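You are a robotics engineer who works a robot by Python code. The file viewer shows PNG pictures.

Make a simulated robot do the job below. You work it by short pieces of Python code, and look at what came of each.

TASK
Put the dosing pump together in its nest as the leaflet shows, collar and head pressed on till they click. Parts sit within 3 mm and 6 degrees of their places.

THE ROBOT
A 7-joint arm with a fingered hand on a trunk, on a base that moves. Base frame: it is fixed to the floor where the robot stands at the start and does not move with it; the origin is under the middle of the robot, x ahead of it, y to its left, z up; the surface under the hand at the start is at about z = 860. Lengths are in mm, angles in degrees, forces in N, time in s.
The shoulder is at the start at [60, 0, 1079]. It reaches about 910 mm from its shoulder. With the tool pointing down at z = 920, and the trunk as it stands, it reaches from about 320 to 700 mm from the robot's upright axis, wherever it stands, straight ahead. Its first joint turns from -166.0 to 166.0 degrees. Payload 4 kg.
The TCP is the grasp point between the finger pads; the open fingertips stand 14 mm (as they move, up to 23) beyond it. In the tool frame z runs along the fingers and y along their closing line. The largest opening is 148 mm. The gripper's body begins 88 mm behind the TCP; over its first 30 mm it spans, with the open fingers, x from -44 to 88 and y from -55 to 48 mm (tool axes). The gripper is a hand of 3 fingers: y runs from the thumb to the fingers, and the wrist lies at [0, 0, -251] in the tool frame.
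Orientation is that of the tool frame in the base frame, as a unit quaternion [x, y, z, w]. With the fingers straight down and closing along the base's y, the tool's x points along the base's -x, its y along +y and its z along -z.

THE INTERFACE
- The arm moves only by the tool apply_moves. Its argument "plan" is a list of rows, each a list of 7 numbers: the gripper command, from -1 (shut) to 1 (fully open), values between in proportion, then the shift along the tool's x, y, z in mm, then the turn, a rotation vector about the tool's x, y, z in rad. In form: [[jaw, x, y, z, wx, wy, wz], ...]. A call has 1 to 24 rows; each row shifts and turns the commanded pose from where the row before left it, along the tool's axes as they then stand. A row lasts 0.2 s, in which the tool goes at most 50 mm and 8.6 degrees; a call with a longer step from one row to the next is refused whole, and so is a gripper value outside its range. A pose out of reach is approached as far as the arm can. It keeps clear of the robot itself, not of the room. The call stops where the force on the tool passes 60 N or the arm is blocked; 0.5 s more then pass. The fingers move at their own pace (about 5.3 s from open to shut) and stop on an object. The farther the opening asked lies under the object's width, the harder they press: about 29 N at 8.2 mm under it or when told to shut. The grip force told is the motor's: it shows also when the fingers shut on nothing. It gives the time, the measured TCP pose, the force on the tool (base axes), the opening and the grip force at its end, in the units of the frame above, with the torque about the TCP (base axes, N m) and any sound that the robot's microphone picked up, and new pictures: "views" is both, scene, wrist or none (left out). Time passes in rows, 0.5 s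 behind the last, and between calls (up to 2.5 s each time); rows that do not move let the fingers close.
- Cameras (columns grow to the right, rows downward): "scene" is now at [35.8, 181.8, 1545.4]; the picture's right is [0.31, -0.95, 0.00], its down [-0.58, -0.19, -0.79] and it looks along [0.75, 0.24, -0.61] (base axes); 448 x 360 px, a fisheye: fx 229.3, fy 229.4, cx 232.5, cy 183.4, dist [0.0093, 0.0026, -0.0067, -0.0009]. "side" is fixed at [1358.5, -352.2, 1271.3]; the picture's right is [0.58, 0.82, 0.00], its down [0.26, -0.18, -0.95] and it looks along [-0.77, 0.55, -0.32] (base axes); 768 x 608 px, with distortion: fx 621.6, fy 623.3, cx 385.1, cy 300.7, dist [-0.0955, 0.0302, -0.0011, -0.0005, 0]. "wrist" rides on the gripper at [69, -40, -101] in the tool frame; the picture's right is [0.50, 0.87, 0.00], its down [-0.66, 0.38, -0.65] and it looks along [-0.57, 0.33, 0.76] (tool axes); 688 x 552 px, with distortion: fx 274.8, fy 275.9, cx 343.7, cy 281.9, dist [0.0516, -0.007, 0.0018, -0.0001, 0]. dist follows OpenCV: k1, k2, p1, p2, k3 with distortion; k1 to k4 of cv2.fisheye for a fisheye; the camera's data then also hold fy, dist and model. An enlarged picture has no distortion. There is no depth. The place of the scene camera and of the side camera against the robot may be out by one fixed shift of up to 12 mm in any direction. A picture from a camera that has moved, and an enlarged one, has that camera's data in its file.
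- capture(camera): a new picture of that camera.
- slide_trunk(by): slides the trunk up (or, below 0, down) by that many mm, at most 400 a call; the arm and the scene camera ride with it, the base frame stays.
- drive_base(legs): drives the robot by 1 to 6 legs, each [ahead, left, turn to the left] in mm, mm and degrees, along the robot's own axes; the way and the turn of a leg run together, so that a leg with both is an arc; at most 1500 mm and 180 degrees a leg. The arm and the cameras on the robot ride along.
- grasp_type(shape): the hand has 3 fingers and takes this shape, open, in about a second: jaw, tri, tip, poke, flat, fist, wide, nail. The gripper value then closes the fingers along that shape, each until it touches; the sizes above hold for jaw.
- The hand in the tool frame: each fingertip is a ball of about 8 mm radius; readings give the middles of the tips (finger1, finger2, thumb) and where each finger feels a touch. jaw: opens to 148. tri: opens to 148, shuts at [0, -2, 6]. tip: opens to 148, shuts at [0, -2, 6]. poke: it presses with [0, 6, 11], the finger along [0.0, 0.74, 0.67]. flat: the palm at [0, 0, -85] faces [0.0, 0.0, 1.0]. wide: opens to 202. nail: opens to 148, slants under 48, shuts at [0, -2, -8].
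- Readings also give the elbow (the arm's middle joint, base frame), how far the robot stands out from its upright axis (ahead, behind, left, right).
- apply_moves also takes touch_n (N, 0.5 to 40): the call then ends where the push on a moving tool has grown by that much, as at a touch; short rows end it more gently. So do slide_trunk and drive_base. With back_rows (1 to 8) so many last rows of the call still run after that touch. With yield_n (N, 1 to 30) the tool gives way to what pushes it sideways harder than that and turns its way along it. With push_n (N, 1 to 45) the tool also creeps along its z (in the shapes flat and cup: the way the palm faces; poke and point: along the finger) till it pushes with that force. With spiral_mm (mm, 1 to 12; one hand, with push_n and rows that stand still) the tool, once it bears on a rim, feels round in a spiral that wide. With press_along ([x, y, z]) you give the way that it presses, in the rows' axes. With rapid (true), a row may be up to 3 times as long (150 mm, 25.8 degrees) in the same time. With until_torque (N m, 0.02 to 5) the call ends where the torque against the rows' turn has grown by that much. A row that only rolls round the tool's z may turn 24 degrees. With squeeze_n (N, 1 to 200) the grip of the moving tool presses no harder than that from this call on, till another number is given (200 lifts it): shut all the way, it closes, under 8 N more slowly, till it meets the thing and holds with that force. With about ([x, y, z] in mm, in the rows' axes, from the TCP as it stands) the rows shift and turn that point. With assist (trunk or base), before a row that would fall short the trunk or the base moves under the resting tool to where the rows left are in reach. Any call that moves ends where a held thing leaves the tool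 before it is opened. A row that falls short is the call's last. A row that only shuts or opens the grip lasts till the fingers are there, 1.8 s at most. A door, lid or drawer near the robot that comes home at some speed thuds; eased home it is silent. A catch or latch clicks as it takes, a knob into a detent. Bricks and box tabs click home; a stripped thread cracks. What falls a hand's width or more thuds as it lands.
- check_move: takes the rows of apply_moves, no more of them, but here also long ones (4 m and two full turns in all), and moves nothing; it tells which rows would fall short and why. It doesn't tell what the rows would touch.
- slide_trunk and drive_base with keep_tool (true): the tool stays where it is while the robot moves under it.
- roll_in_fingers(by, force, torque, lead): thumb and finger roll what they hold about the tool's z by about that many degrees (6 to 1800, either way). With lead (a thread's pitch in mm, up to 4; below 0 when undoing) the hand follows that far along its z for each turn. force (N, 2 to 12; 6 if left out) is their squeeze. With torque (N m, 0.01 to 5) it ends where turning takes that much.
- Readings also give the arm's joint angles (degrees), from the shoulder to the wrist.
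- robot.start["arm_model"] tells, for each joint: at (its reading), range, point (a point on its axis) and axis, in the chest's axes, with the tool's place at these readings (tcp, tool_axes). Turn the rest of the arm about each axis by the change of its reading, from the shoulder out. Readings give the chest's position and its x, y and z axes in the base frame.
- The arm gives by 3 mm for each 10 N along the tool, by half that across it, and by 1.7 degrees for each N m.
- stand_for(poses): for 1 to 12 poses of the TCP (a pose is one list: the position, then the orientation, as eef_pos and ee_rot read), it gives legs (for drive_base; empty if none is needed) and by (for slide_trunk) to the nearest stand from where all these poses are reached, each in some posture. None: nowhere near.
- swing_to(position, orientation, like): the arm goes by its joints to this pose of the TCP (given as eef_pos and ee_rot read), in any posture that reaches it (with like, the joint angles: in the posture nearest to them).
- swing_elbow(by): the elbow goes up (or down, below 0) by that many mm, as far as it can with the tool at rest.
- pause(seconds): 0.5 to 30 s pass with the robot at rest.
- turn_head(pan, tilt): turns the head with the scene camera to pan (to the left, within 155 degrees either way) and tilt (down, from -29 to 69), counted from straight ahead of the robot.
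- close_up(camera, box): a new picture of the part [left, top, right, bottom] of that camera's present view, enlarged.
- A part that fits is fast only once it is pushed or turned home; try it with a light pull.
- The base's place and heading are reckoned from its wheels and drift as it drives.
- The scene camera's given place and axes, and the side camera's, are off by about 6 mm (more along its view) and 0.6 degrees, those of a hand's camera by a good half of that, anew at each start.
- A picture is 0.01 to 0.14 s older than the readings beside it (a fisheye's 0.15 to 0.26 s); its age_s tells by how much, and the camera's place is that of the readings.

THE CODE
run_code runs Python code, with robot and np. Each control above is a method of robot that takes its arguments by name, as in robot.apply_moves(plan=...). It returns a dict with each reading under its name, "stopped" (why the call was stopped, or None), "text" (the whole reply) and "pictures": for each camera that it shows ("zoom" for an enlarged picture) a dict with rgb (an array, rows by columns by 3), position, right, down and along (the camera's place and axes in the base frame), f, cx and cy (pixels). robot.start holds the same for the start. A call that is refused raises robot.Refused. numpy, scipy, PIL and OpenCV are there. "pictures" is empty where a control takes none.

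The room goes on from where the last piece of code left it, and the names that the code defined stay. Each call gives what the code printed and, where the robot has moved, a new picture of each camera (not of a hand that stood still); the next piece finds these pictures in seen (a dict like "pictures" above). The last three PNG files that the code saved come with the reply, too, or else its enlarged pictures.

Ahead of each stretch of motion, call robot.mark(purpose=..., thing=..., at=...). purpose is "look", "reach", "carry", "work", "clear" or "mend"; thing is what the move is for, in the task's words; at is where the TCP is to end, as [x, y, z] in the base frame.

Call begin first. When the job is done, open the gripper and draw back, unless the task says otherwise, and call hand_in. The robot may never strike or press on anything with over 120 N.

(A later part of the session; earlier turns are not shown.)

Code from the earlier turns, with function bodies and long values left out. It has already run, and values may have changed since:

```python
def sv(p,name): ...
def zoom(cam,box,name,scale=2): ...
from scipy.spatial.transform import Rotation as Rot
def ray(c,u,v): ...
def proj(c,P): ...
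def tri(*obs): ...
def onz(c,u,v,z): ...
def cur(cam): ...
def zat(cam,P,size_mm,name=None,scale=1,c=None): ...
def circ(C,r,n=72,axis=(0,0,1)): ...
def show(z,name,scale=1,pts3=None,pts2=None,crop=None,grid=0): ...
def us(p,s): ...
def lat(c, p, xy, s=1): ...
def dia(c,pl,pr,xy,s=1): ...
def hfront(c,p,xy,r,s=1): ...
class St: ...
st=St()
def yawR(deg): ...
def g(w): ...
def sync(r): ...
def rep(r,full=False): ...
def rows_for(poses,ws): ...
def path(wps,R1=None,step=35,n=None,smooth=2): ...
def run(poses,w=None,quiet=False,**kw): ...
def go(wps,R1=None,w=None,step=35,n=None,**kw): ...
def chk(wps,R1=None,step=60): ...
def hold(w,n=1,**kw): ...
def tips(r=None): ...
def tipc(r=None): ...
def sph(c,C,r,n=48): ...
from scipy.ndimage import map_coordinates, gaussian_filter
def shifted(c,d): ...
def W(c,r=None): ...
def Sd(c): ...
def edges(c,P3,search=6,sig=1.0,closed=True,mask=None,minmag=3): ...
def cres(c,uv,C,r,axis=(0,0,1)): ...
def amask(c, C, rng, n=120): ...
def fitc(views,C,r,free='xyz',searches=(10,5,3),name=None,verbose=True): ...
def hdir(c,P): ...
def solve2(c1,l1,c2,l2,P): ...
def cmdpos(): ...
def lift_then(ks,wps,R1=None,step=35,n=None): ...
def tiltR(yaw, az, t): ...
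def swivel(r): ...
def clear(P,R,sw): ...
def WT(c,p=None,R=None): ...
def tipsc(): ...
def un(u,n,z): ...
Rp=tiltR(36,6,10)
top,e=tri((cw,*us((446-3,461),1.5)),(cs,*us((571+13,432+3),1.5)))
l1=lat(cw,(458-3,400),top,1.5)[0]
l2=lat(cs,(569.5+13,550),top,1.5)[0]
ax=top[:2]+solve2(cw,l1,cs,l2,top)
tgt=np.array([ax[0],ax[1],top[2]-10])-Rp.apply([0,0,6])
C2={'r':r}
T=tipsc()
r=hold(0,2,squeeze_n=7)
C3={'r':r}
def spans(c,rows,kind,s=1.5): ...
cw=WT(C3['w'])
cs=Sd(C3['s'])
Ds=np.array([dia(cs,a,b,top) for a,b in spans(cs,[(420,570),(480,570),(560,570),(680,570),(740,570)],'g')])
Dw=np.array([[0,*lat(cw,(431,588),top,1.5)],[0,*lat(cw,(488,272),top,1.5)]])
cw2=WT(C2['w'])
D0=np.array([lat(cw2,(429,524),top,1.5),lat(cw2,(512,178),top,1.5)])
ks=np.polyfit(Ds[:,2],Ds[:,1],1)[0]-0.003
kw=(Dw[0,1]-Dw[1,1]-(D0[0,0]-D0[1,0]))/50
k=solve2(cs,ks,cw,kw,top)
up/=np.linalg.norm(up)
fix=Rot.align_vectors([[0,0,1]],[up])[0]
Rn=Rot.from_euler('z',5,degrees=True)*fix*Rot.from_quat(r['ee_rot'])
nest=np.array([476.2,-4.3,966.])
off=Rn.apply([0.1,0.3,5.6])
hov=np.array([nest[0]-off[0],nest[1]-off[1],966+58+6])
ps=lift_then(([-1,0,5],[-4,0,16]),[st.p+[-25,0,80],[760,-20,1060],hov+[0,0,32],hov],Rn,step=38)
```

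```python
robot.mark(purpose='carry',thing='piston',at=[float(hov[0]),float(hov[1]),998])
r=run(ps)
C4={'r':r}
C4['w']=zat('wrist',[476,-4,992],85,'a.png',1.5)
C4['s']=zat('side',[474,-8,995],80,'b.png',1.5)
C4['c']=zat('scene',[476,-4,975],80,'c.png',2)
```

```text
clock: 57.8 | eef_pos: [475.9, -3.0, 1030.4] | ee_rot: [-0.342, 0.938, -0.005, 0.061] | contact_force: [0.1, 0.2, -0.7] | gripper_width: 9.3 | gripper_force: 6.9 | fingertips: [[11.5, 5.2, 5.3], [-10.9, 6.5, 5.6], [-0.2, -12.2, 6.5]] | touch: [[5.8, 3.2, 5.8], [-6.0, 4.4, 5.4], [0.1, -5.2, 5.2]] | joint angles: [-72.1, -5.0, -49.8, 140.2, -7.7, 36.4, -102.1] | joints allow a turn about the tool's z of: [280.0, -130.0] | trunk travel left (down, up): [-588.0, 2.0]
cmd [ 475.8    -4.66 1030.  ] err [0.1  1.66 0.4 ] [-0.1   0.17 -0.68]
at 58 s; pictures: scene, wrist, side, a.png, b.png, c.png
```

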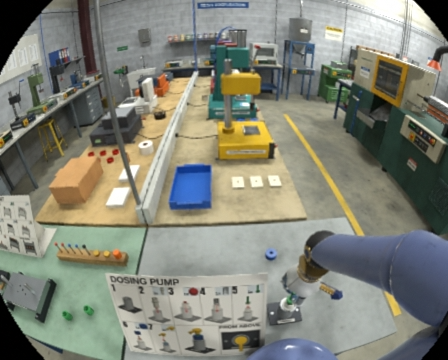

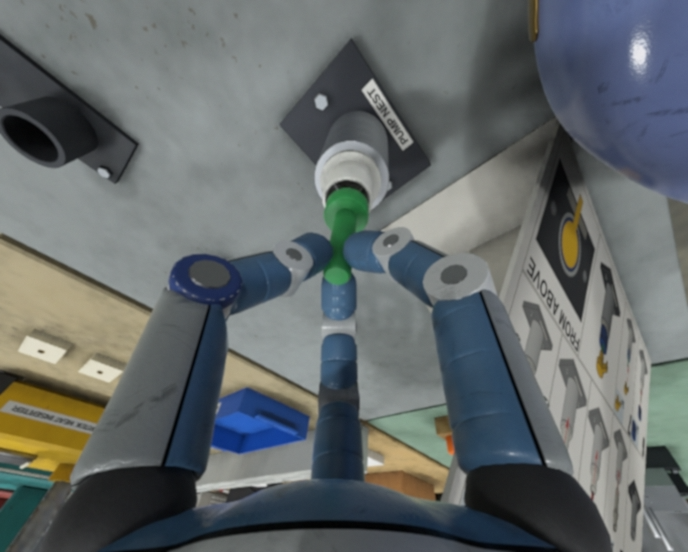

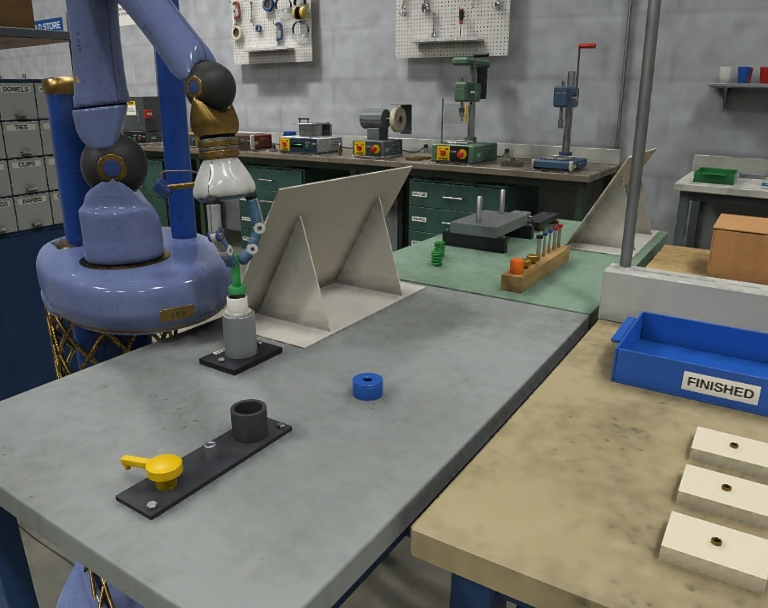

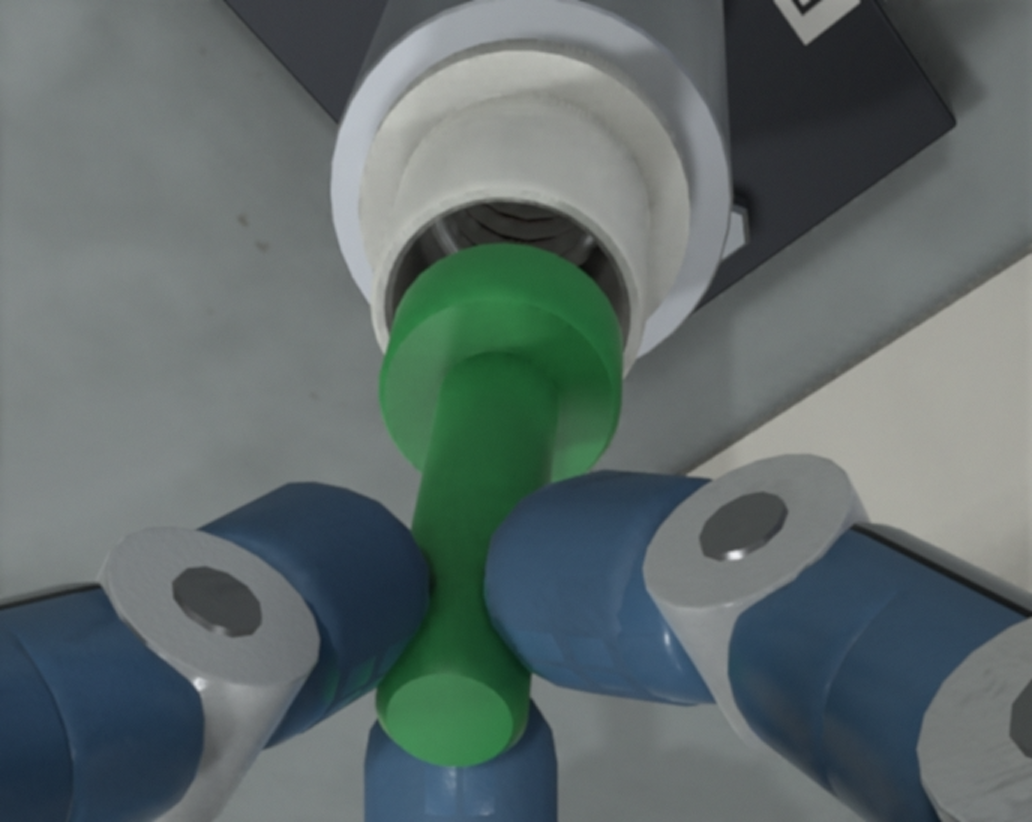

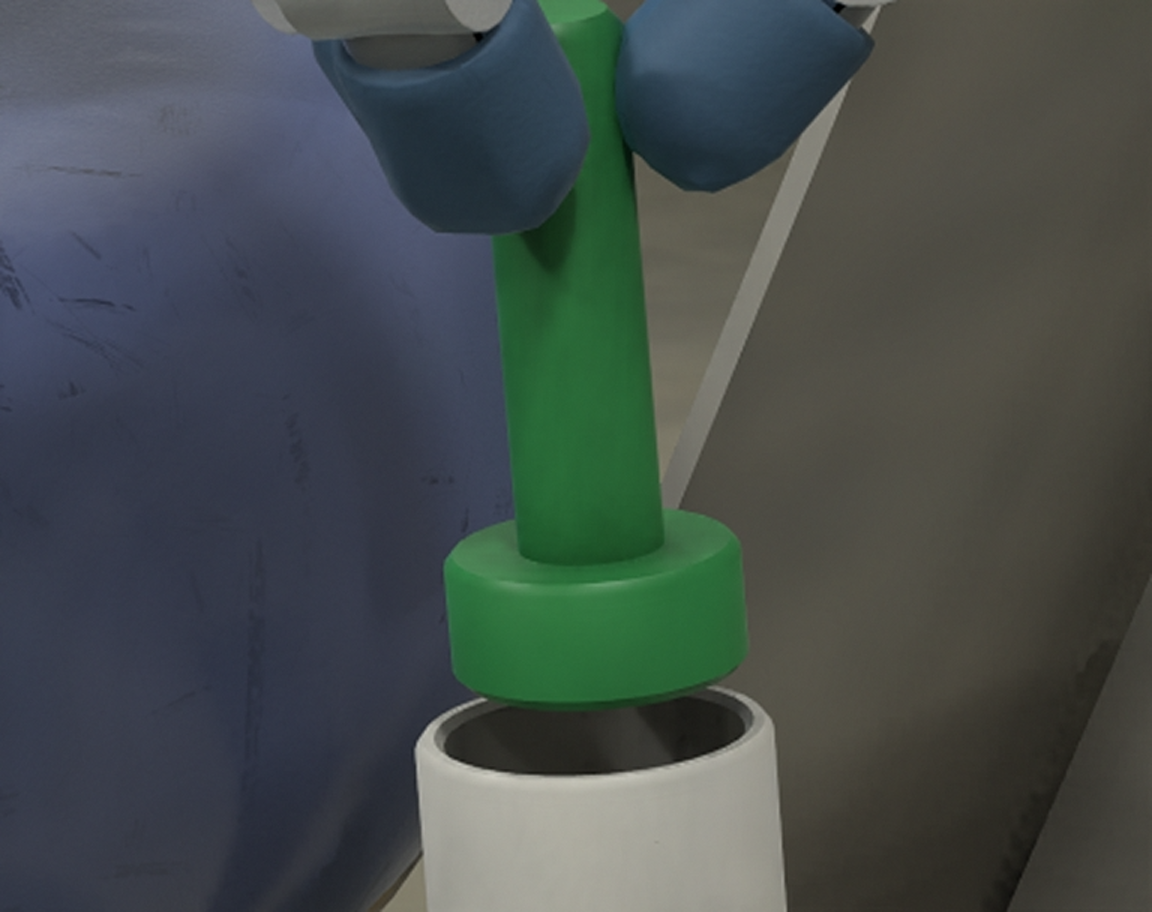

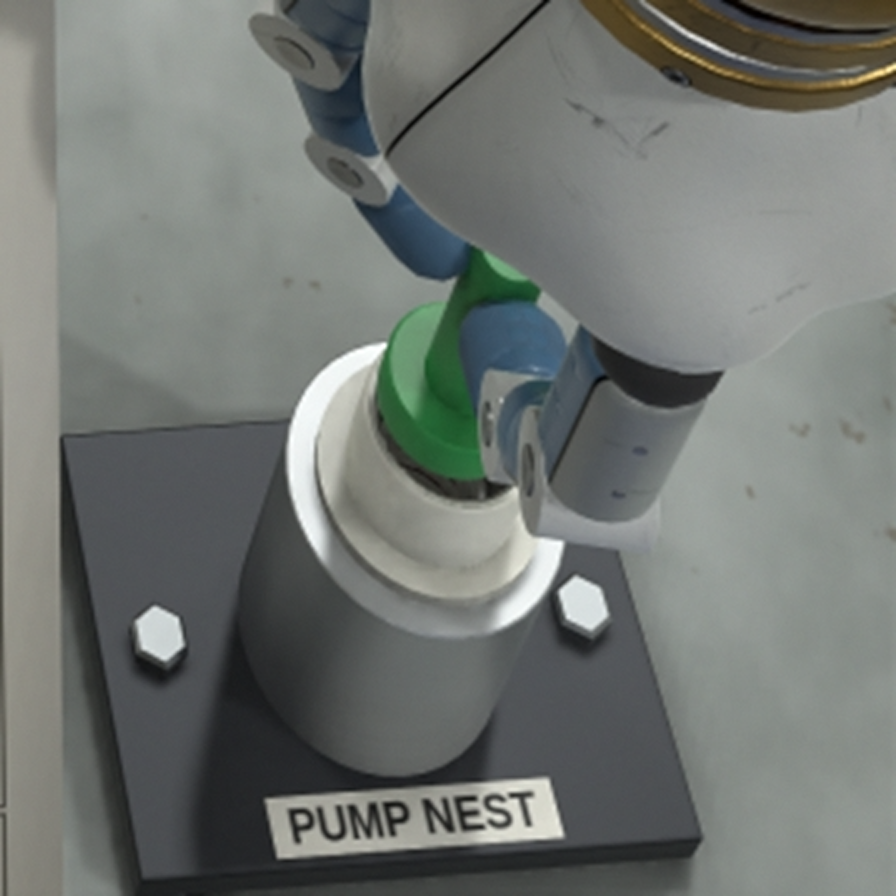

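```python
def ed(c,x,y,s=1.5,w=4):
    u,v=us((x,y),s); im=gaussian_filter(c['rgb'].astype(float),(1.5,.7,0)); xs=np.arange(u-w,u+w,.1)
    V=np.array([map_coordinates(im[...,k],[np.full_like(xs,v),xs],order=3) for k in range(3)])
    gm=np.linalg.norm(np.gradient(V,axis=1),axis=0); return (xs[gm.argmax()],v)
def pair(c,xl,xr,y,P,s=1.5,y2=None): return dia(c,ed(c,xl,y,s),ed(c,xr,y2 or y,s),P)
cw=WT(C4['w']);cs=Sd(C4['s'])
a=pair(cs,417,778,770,nest,y2=760); b=pair(cs,451,748,655,nest,y2=640); b1_=pair(cs,494,640,250,nest)
c_=pair(cw,370,643,310,nest,y2=322); d_=pair(cw,379,622,385,nest,y2=390); e_=pair(cw,376,529,700,nest,y2=712); f_=pair(cw,331,729,185,nest,y2=200)
print(a,b,b1_);print(c_,d_,e_,f_)
o=solve2(cs,b[1]-a[1],cw,d_[1]-c_[1],nest); print('bottom off',o,'top off',solve2(cs,b1_[1]-a[1],cw,e_[1]-c_[1],nest))
```

```text
[ 31.94   0.12 962.72] [ 26.2    1.14 973.86] [  12.82    1.06 1011.29]
[ 31.08   0.14 971.83] [ 25.75  -0.3  985.36] [  12.92   -0.74 1033.4 ] [ 49.97  -0.46 949.63]
bottom off [0.08 1.06] top off [-0.37  1.15]
at 58 s; pictures: none, as the robot has not moved
```

```python
p=st.p+[-0.05,-1.0,0]
r=run([(np.array([p[0],p[1],z]),st.R) for z in (1027,1024.5,1022.5,1020.5,1017,1013,1009,1005,1001,998.5,996.5,995)],touch_n=3)
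C5={'r':r}
C5['w']=zat('wrist',[476,-4,980],85,'a.png',1.5)
C5['s']=zat('side',[474,-8,985],80,'b.png',1.5)
```

```text
clock: 60.7 | eef_pos: [476.1, -6.1, 995.0] | ee_rot: [-0.347, 0.936, -0.005, 0.06] | contact_force: [-0.2, 0.2, 1.1] | gripper_width: 9.3 | gripper_force: 7.2 | fingertips: [[11.5, 5.2, 5.3], [-10.9, 6.5, 5.6], [-0.2, -12.2, 6.5]] | touch: [[6.0, 2.6, 4.7], [-6.0, 3.1, 5.1], [0.1, -6.6, 3.8]] | joint angles: [-70.4, 3.6, -51.2, 142.7, 5.1, 28.2, -115.7] | joints allow a turn about the tool's z of: [350.0, -60.0] | trunk travel left (down, up): [-588.0, 2.0]
cmd [475.75  -5.66 995.  ] err [ 0.35 -0.44  0.  ] [-0.18  0.26 -0.07]
at 61 s; pictures: scene, wrist, side, a.png, b.png
```

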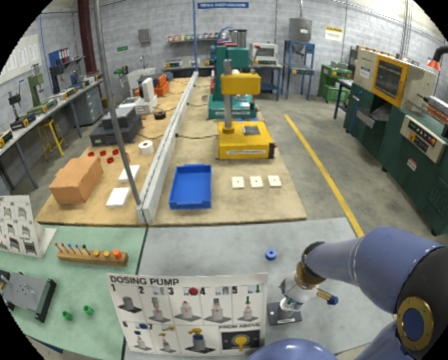

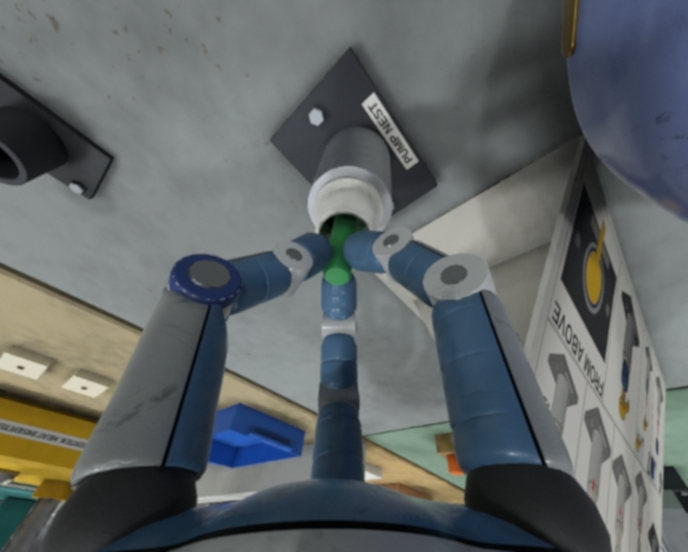

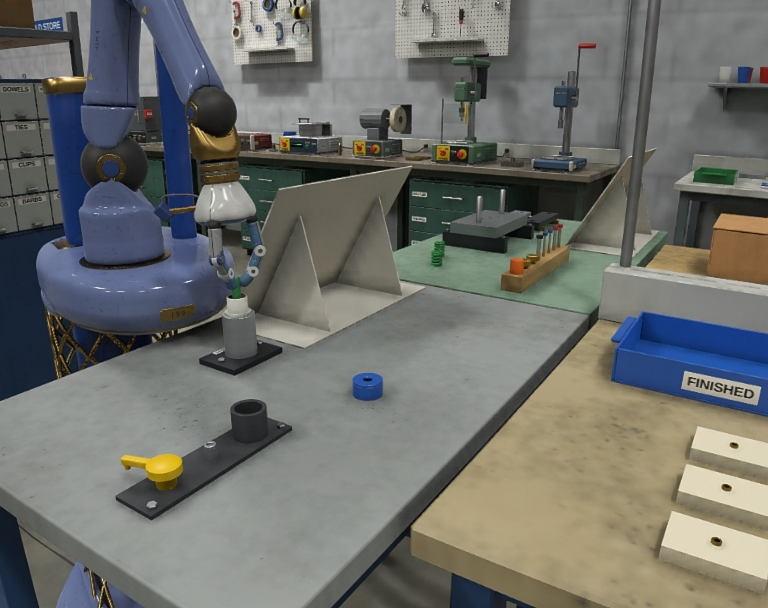

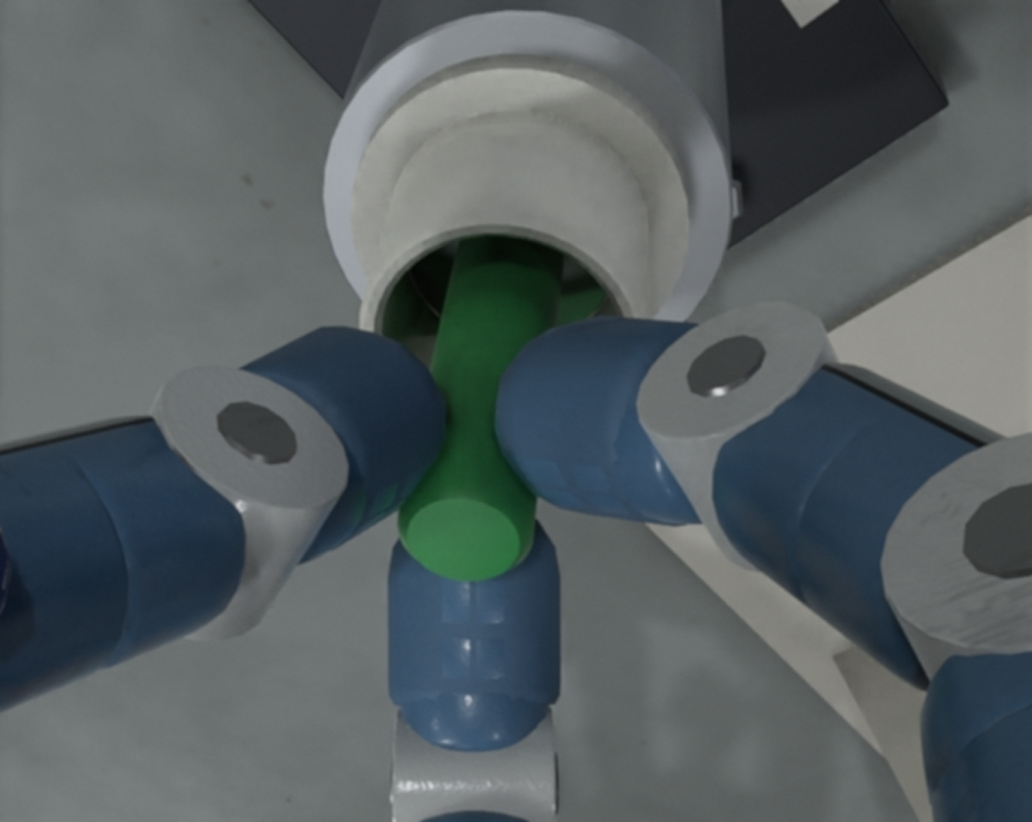

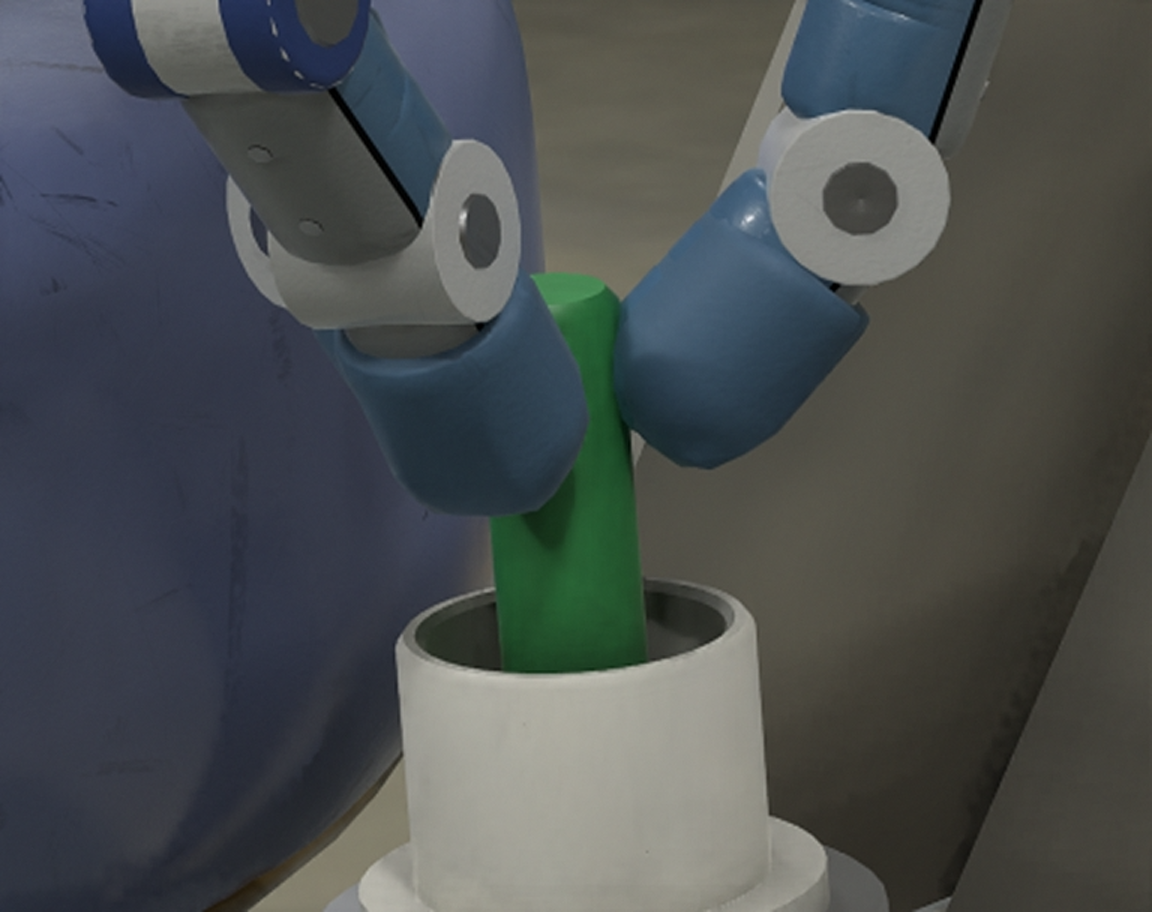

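```python
robot.mark(purpose='clear',thing='piston',at=[476,-5,1030])
r=hold(24,1)
robot.mark(purpose='reach',thing='collar',at=[698,94,882])
Rc=yawR(39)
r=go([st.p+[0,0,50],[660,75,1010],[698,94,950],[698,94,908]],Rc,w=58,step=38)
D1={'r':r}
D1['w']=zat('wrist',[698,94,890],100)
D1['s']=zat('side',[696,89,890],90)
D1['n']=zat('side',[474,-8,975],80,'c.png',1.5)
cw=WT(D1['w']);cs=Sd(D1['s']);T=tipsc()
show(cw,'a.png',1.5,pts3=[sph(cw,t,8) for t in T]+[T])
show(cs,'b.png',1.5,pts3=[sph(cs,t,8) for t in T]+[T]); print(proj(cs,T)*1.5)
```

```text
clock: 62.0 | eef_pos: [476.1, -6.0, 994.9] | ee_rot: [-0.347, 0.936, -0.005, 0.06] | contact_force: [0.2, -0.1, -0.4] | mean force: [-0.08, 0.27, 0.61] | gripper_width: 23.5 | gripper_force: 0.1 | fingertips: [[16.8, 10.3, 6.6], [-16.9, 8.9, 5.6], [-0.2, -20.0, 6.2]] | joint angles: [-70.4, 3.6, -51.2, 142.7, 5.1, 28.2, -115.7] | joints allow a turn about the tool's z of: [350.0, -60.0] | trunk travel left (down, up): [-588.0, 2.0]
cmd [475.75  -5.66 995.  ] err [ 0.35 -0.34 -0.1 ] [-0.18  0.26 -0.07]
clock: 64.7 | eef_pos: [698.7, 93.3, 906.4] | ee_rot: [-0.331, 0.943, 0.0, -0.001] | contact_force: [-0.5, 0.2, 0.5] | gripper_width: 58.1 | gripper_force: 0.0 | fingertips: [[31.6, 18.6, 5.6], [-32.9, 18.7, 6.7], [-0.1, -36.5, 5.7]] | joint angles: [-44.5, 54.3, -36.2, 84.3, 36.7, 53.6, -131.2] | joints allow a turn about the tool's z of: [320.0, -100.0] | trunk travel left (down, up): [-588.0, 2.0]
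cmd [698.  94. 908.] err [ 0.7 -0.7 -1.6] [-0.04  0.11 -0.32]
[[331.92 199.63]
 [934.96 281.51]
 [457.68 461.98]]
at 65 s; pictures: scene, wrist, side, c.png, a.png, b.png
```

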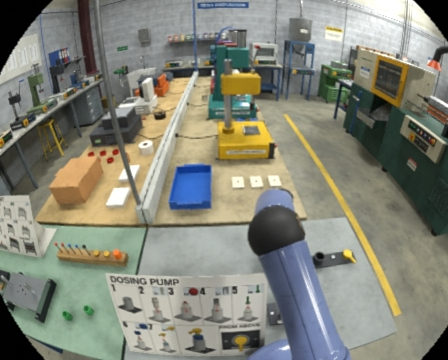

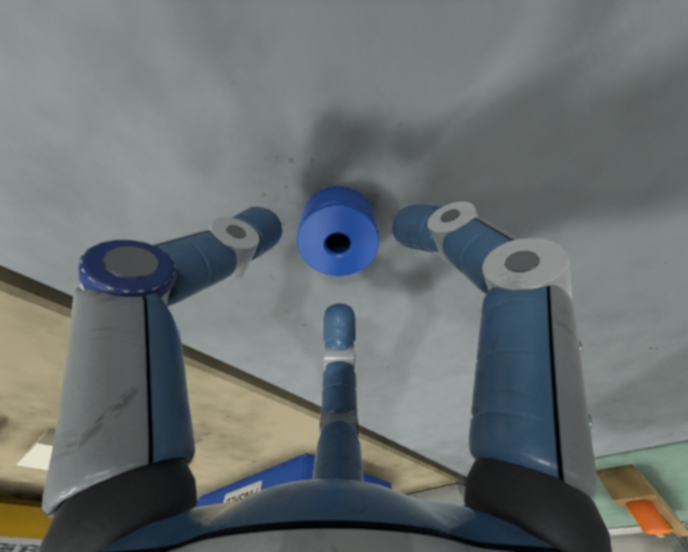

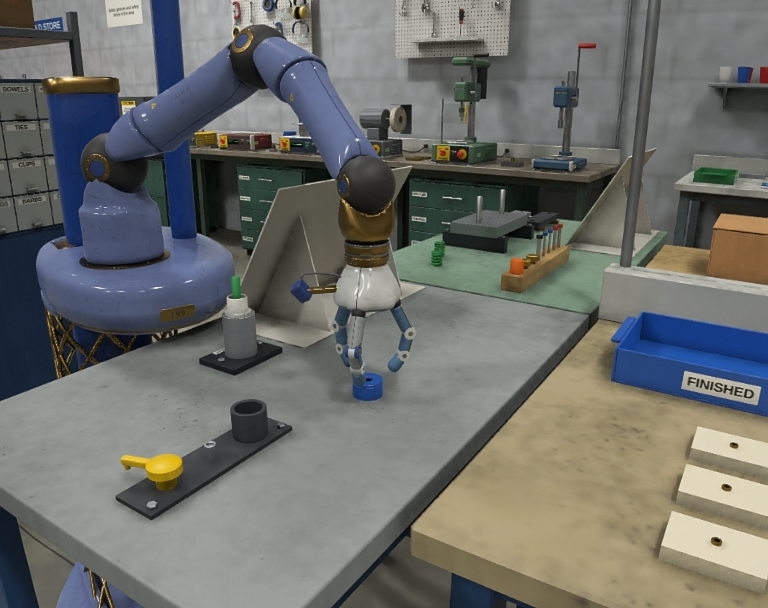

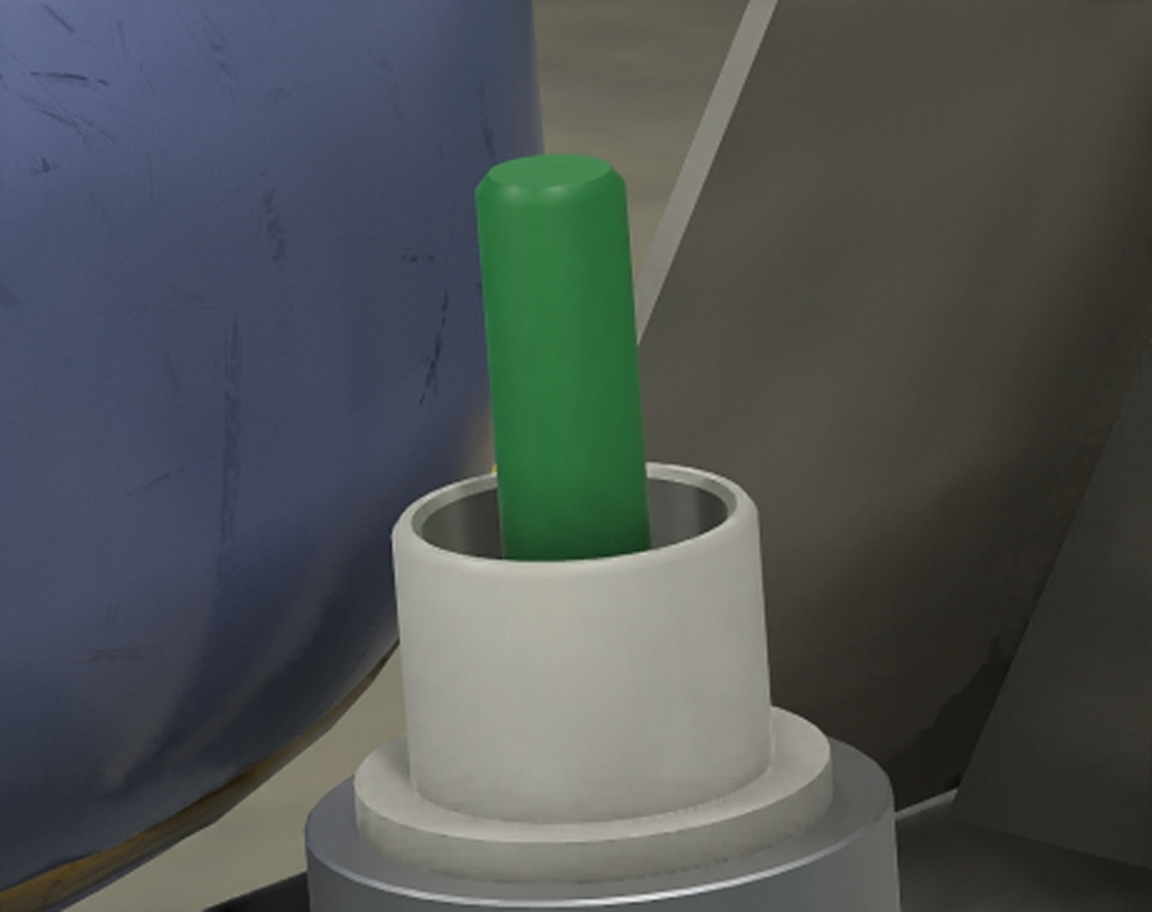

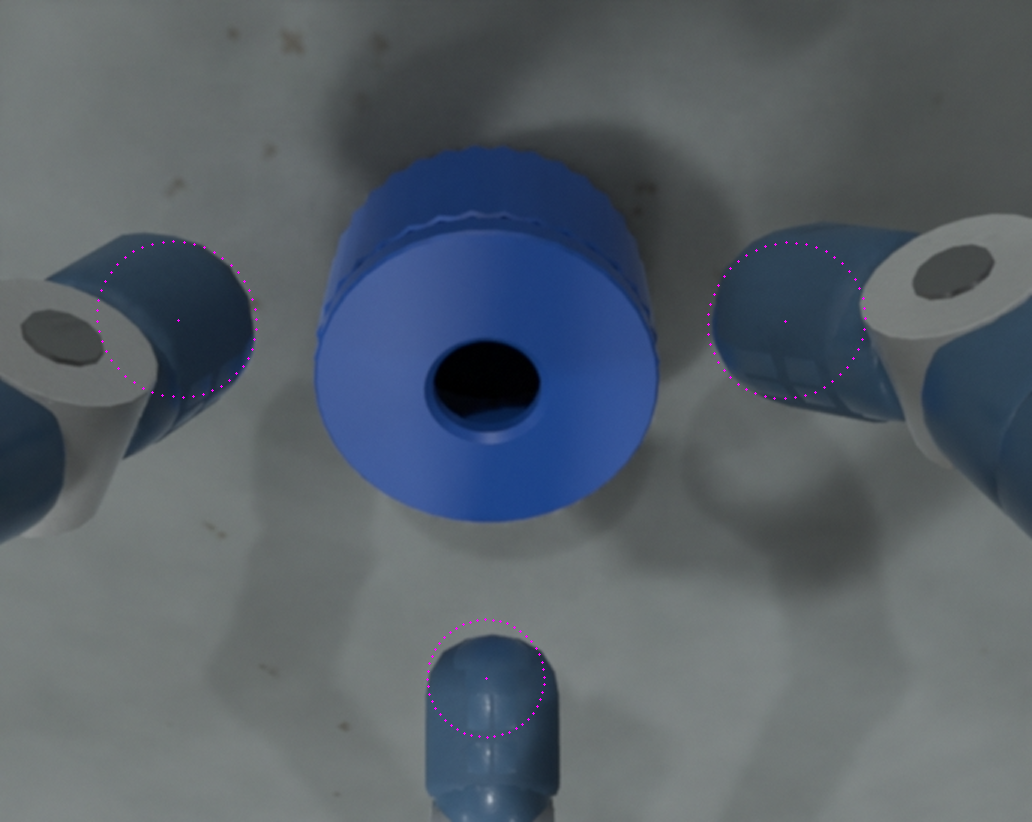

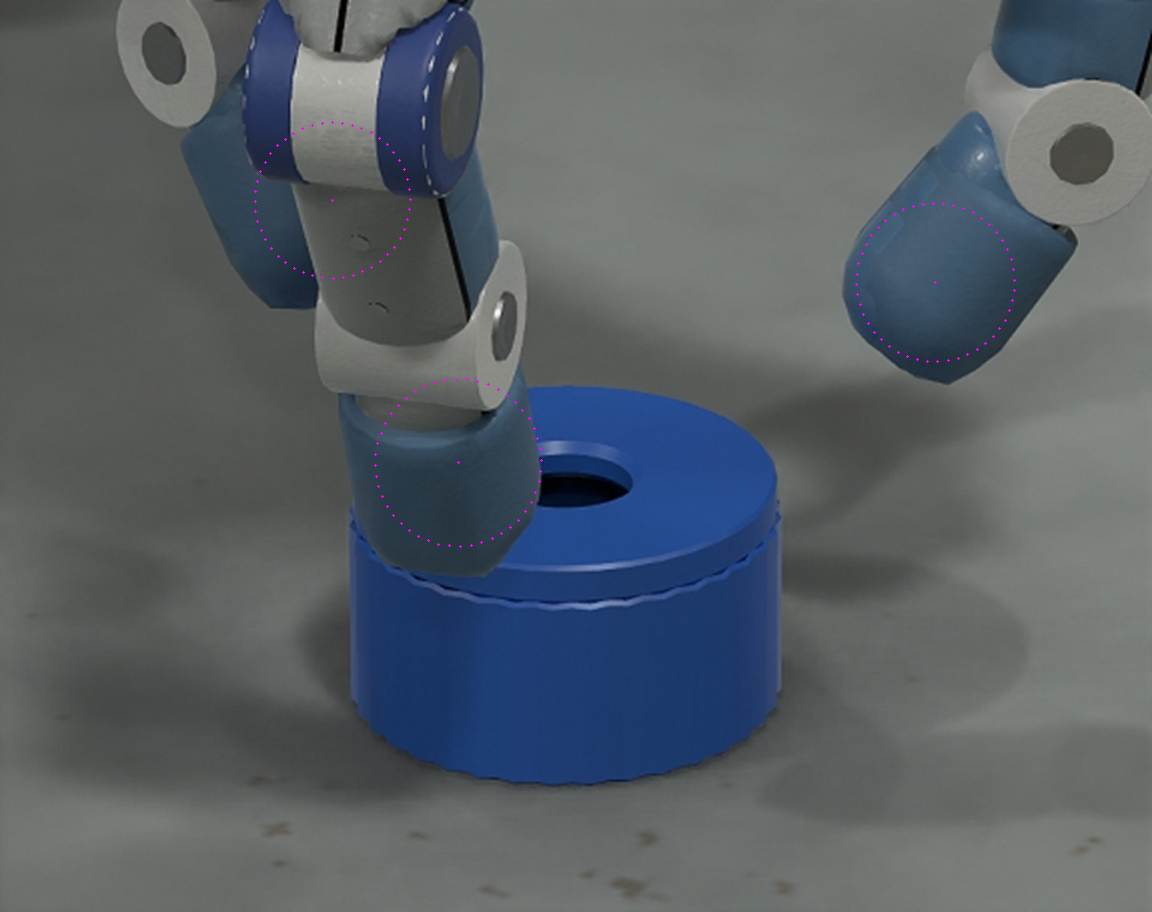

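```python
top,e=tri((cw,*us((486-2,390),1.5)),(cs,*us((562+11,474-22),1.5)));print(top,e)
print('stem top',lat(Sd(D1['n']),(550,170),nest,1.5),'body top',lat(Sd(D1['n']),(574,513),nest,1.5),'collar h',lat(cs,(562,474),top,1.5)[1]-hfront(cs,(566,783),top,22,1.5))
tgt=np.array([top[0],top[1],top[2]-10+6])
r=go([tgt+[0,0,14],tgt],n=3,w=55)
r=hold(0,2,squeeze_n=28)
print(tipc())
D2={'r':r}
D2['w']=zat('wrist',[698,94,880],90,'a.png',1.5)
D2['s']=zat('side',[696,89,885],80,'b.png',1.5)
```

```text
[698.27  94.23 886.76] [0.3, 0.3]
stem top (np.float64(0.2892451224853403), np.float64(998.0837476552801)) body top (np.float64(-0.0165286969898375), np.float64(966.1839784094989)) collar h 23.257267484606245
clock: 65.7 | eef_pos: [698.1, 92.2, 882.9] | ee_rot: [-0.331, 0.943, 0.0, 0.0] | contact_force: [-1.0, 0.5, 0.6] | gripper_width: 55.7 | gripper_force: 0.1 | fingertips: [[31.1, 17.5, 6.8], [-31.8, 17.9, 6.2], [-0.5, -35.4, 6.8]] | joint angles: [-44.3, 56.8, -35.8, 84.4, 38.9, 51.6, -132.5] | joints allow a turn about the tool's z of: [320.0, -100.0] | trunk travel left (down, up): [-588.0, 2.0]
cmd [698.27  94.23 882.76] err [-0.17 -2.03  0.14] [ 0.    0.   -0.32]
clock: 67.4 | eef_pos: [698.0, 92.2, 882.7] | ee_rot: [-0.331, 0.943, 0.0, -0.001] | contact_force: [0.4, 0.9, -0.3] | mean force: [0.13, 0.11, -0.02] | gripper_width: 38.7 | gripper_force: 19.6 | fingertips: [[22.0, 13.1, 6.5], [-23.2, 14.1, 4.7], [0.4, -25.9, 5.1]] | touch: [[17.5, 9.9, 5.6], [-19.3, 11.4, 4.3], [0.6, -21.4, 4.5]] | joint angles: [-44.3, 56.8, -35.8, 84.5, 38.9, 51.5, -132.5] | joints allow a turn about the tool's z of: [320.0, -100.0] | trunk travel left (down, up): [-588.0, 2.0]
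cmd [698.27  94.23 882.76] err [-0.27 -2.03 -0.06] [-0.04  0.11 -0.32]
(array([-0.89,  0.3 ]), np.float64(26.2303239675881))
at 67 s; pictures: scene, wrist, side, a.png, b.png
```

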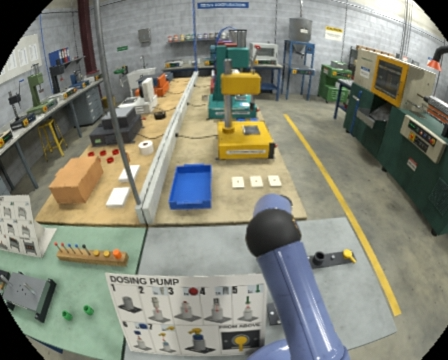

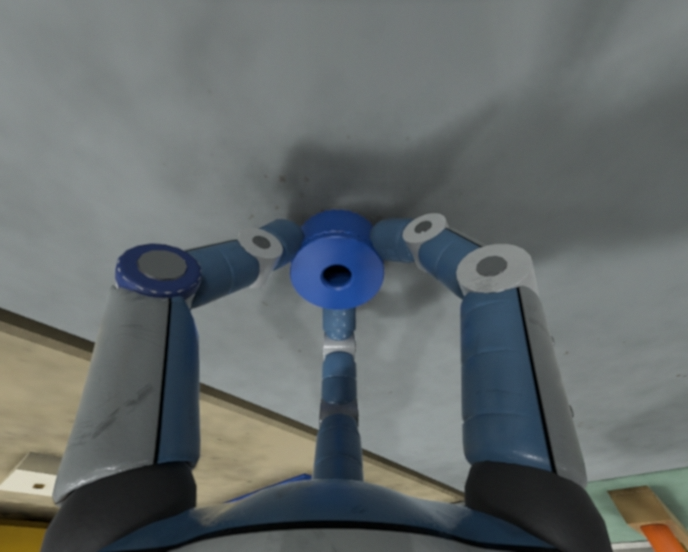

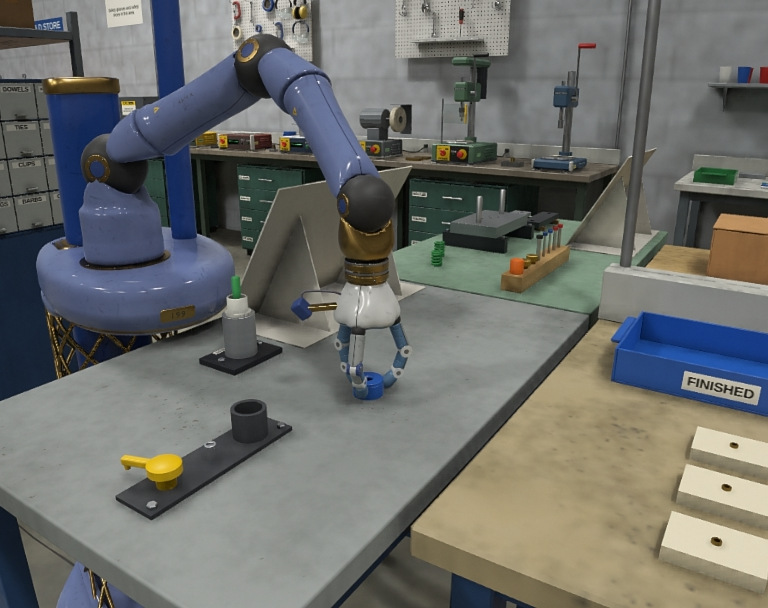

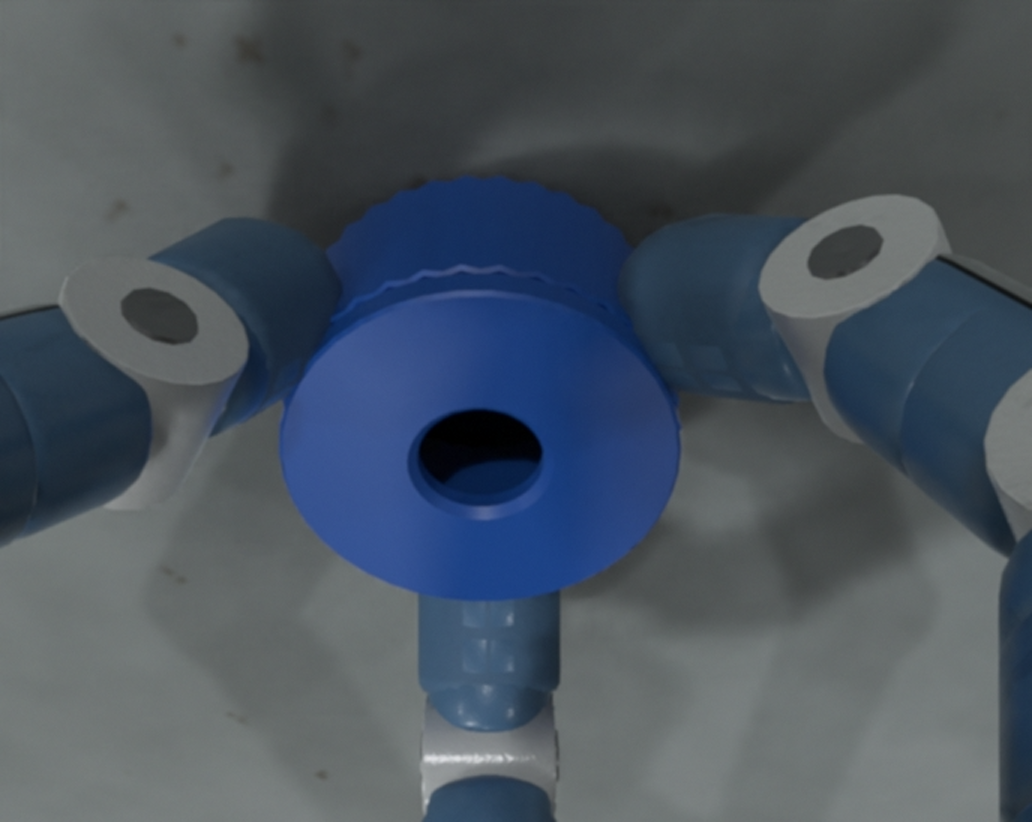

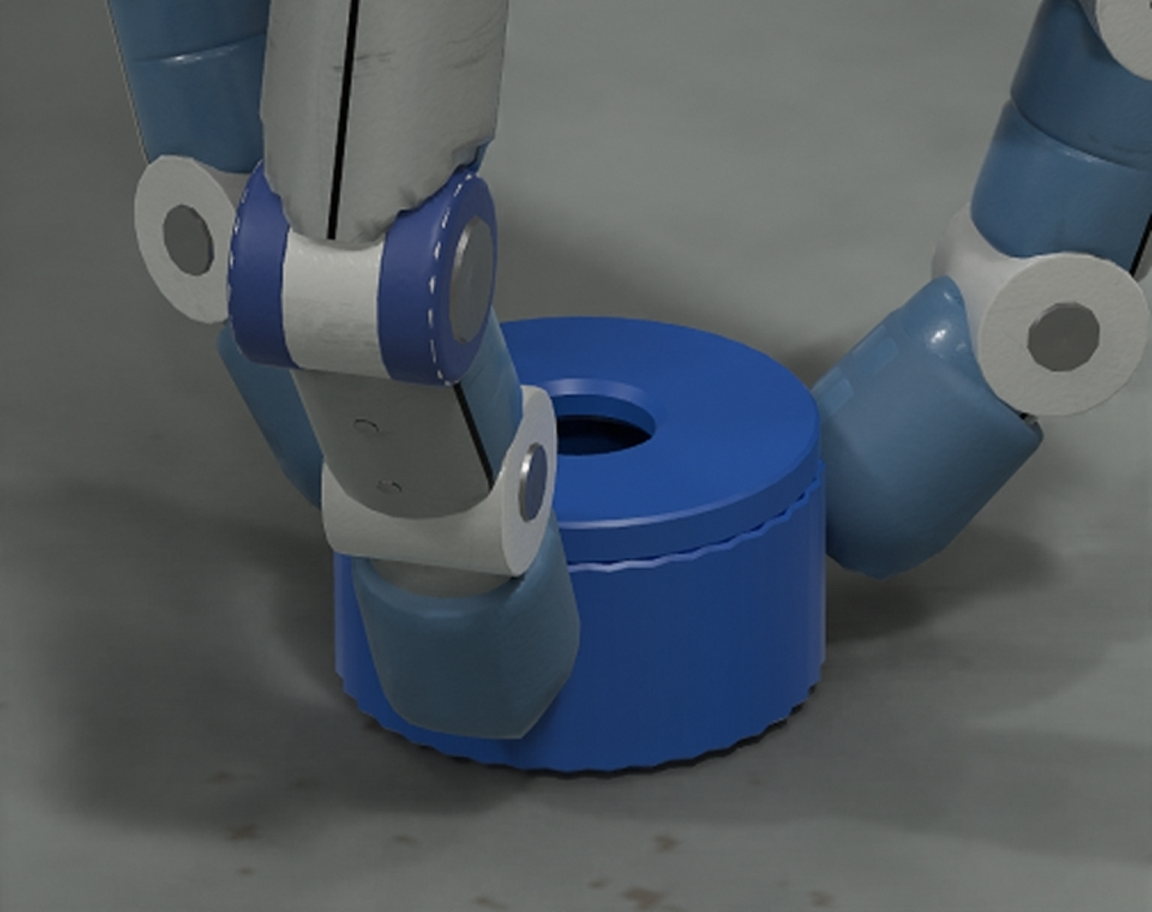

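```python
D2['c']=zat('scene',[476,-4,975],80,'c.png',2)
off=Rc.apply([-0.8,0.2,0]); hov=np.array([476.0-off[0],-5.1-off[1],1003])
robot.mark(purpose='carry',thing='collar',at=[float(hov[0]),float(hov[1]),966])
ps=lift_then((5,16),[st.p+[0,0,90],[610,35,1045],hov+[0,0,45],hov],Rc,step=36)
print(len(ps),robot.check_move(plan=rows_for(ps+[(hov-[0,0,52],Rc)],[0]*24))['text'])
r=run(ps)
D3={'r':r}
D3['w']=zat('wrist',[476,-4,985],90,'a.png',1.5)
D3['s']=zat('side',[474,-8,985],80,'b.png',1.5)
```

```text
14 every row is in reach
fingertips at the last pose, as now bent (base frame): [[450.0, -9.0, 945.0], [486.0, 20.0, 946.0], [492.0, -26.0, 946.0]]
clock: 70.7 | eef_pos: [475.3, -6.0, 1002.1] | ee_rot: [-0.331, 0.943, 0.0, -0.001] | contact_force: [-0.3, 0.2, -0.3] | gripper_width: 39.1 | gripper_force: 19.7 | fingertips: [[20.6, 12.8, 6.0], [-23.2, 14.1, 4.7], [0.2, -24.9, 5.4]] | touch: [[17.2, 9.9, 5.1], [-20.3, 11.1, 5.3], [0.2, -21.5, 5.3]] | joint angles: [-73.8, 8.9, -57.1, 137.0, 12.1, 38.8, -121.1] | joints allow a turn about the tool's z of: [350.0, -50.0] | trunk travel left (down, up): [-588.0, 2.0]
cmd [ 475.5    -5.76 1003.  ] err [-0.2  -0.24 -0.9 ] [-0.04  0.11 -0.32]
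at 71 s; pictures: scene, wrist, side, c.png, a.png, b.png
```

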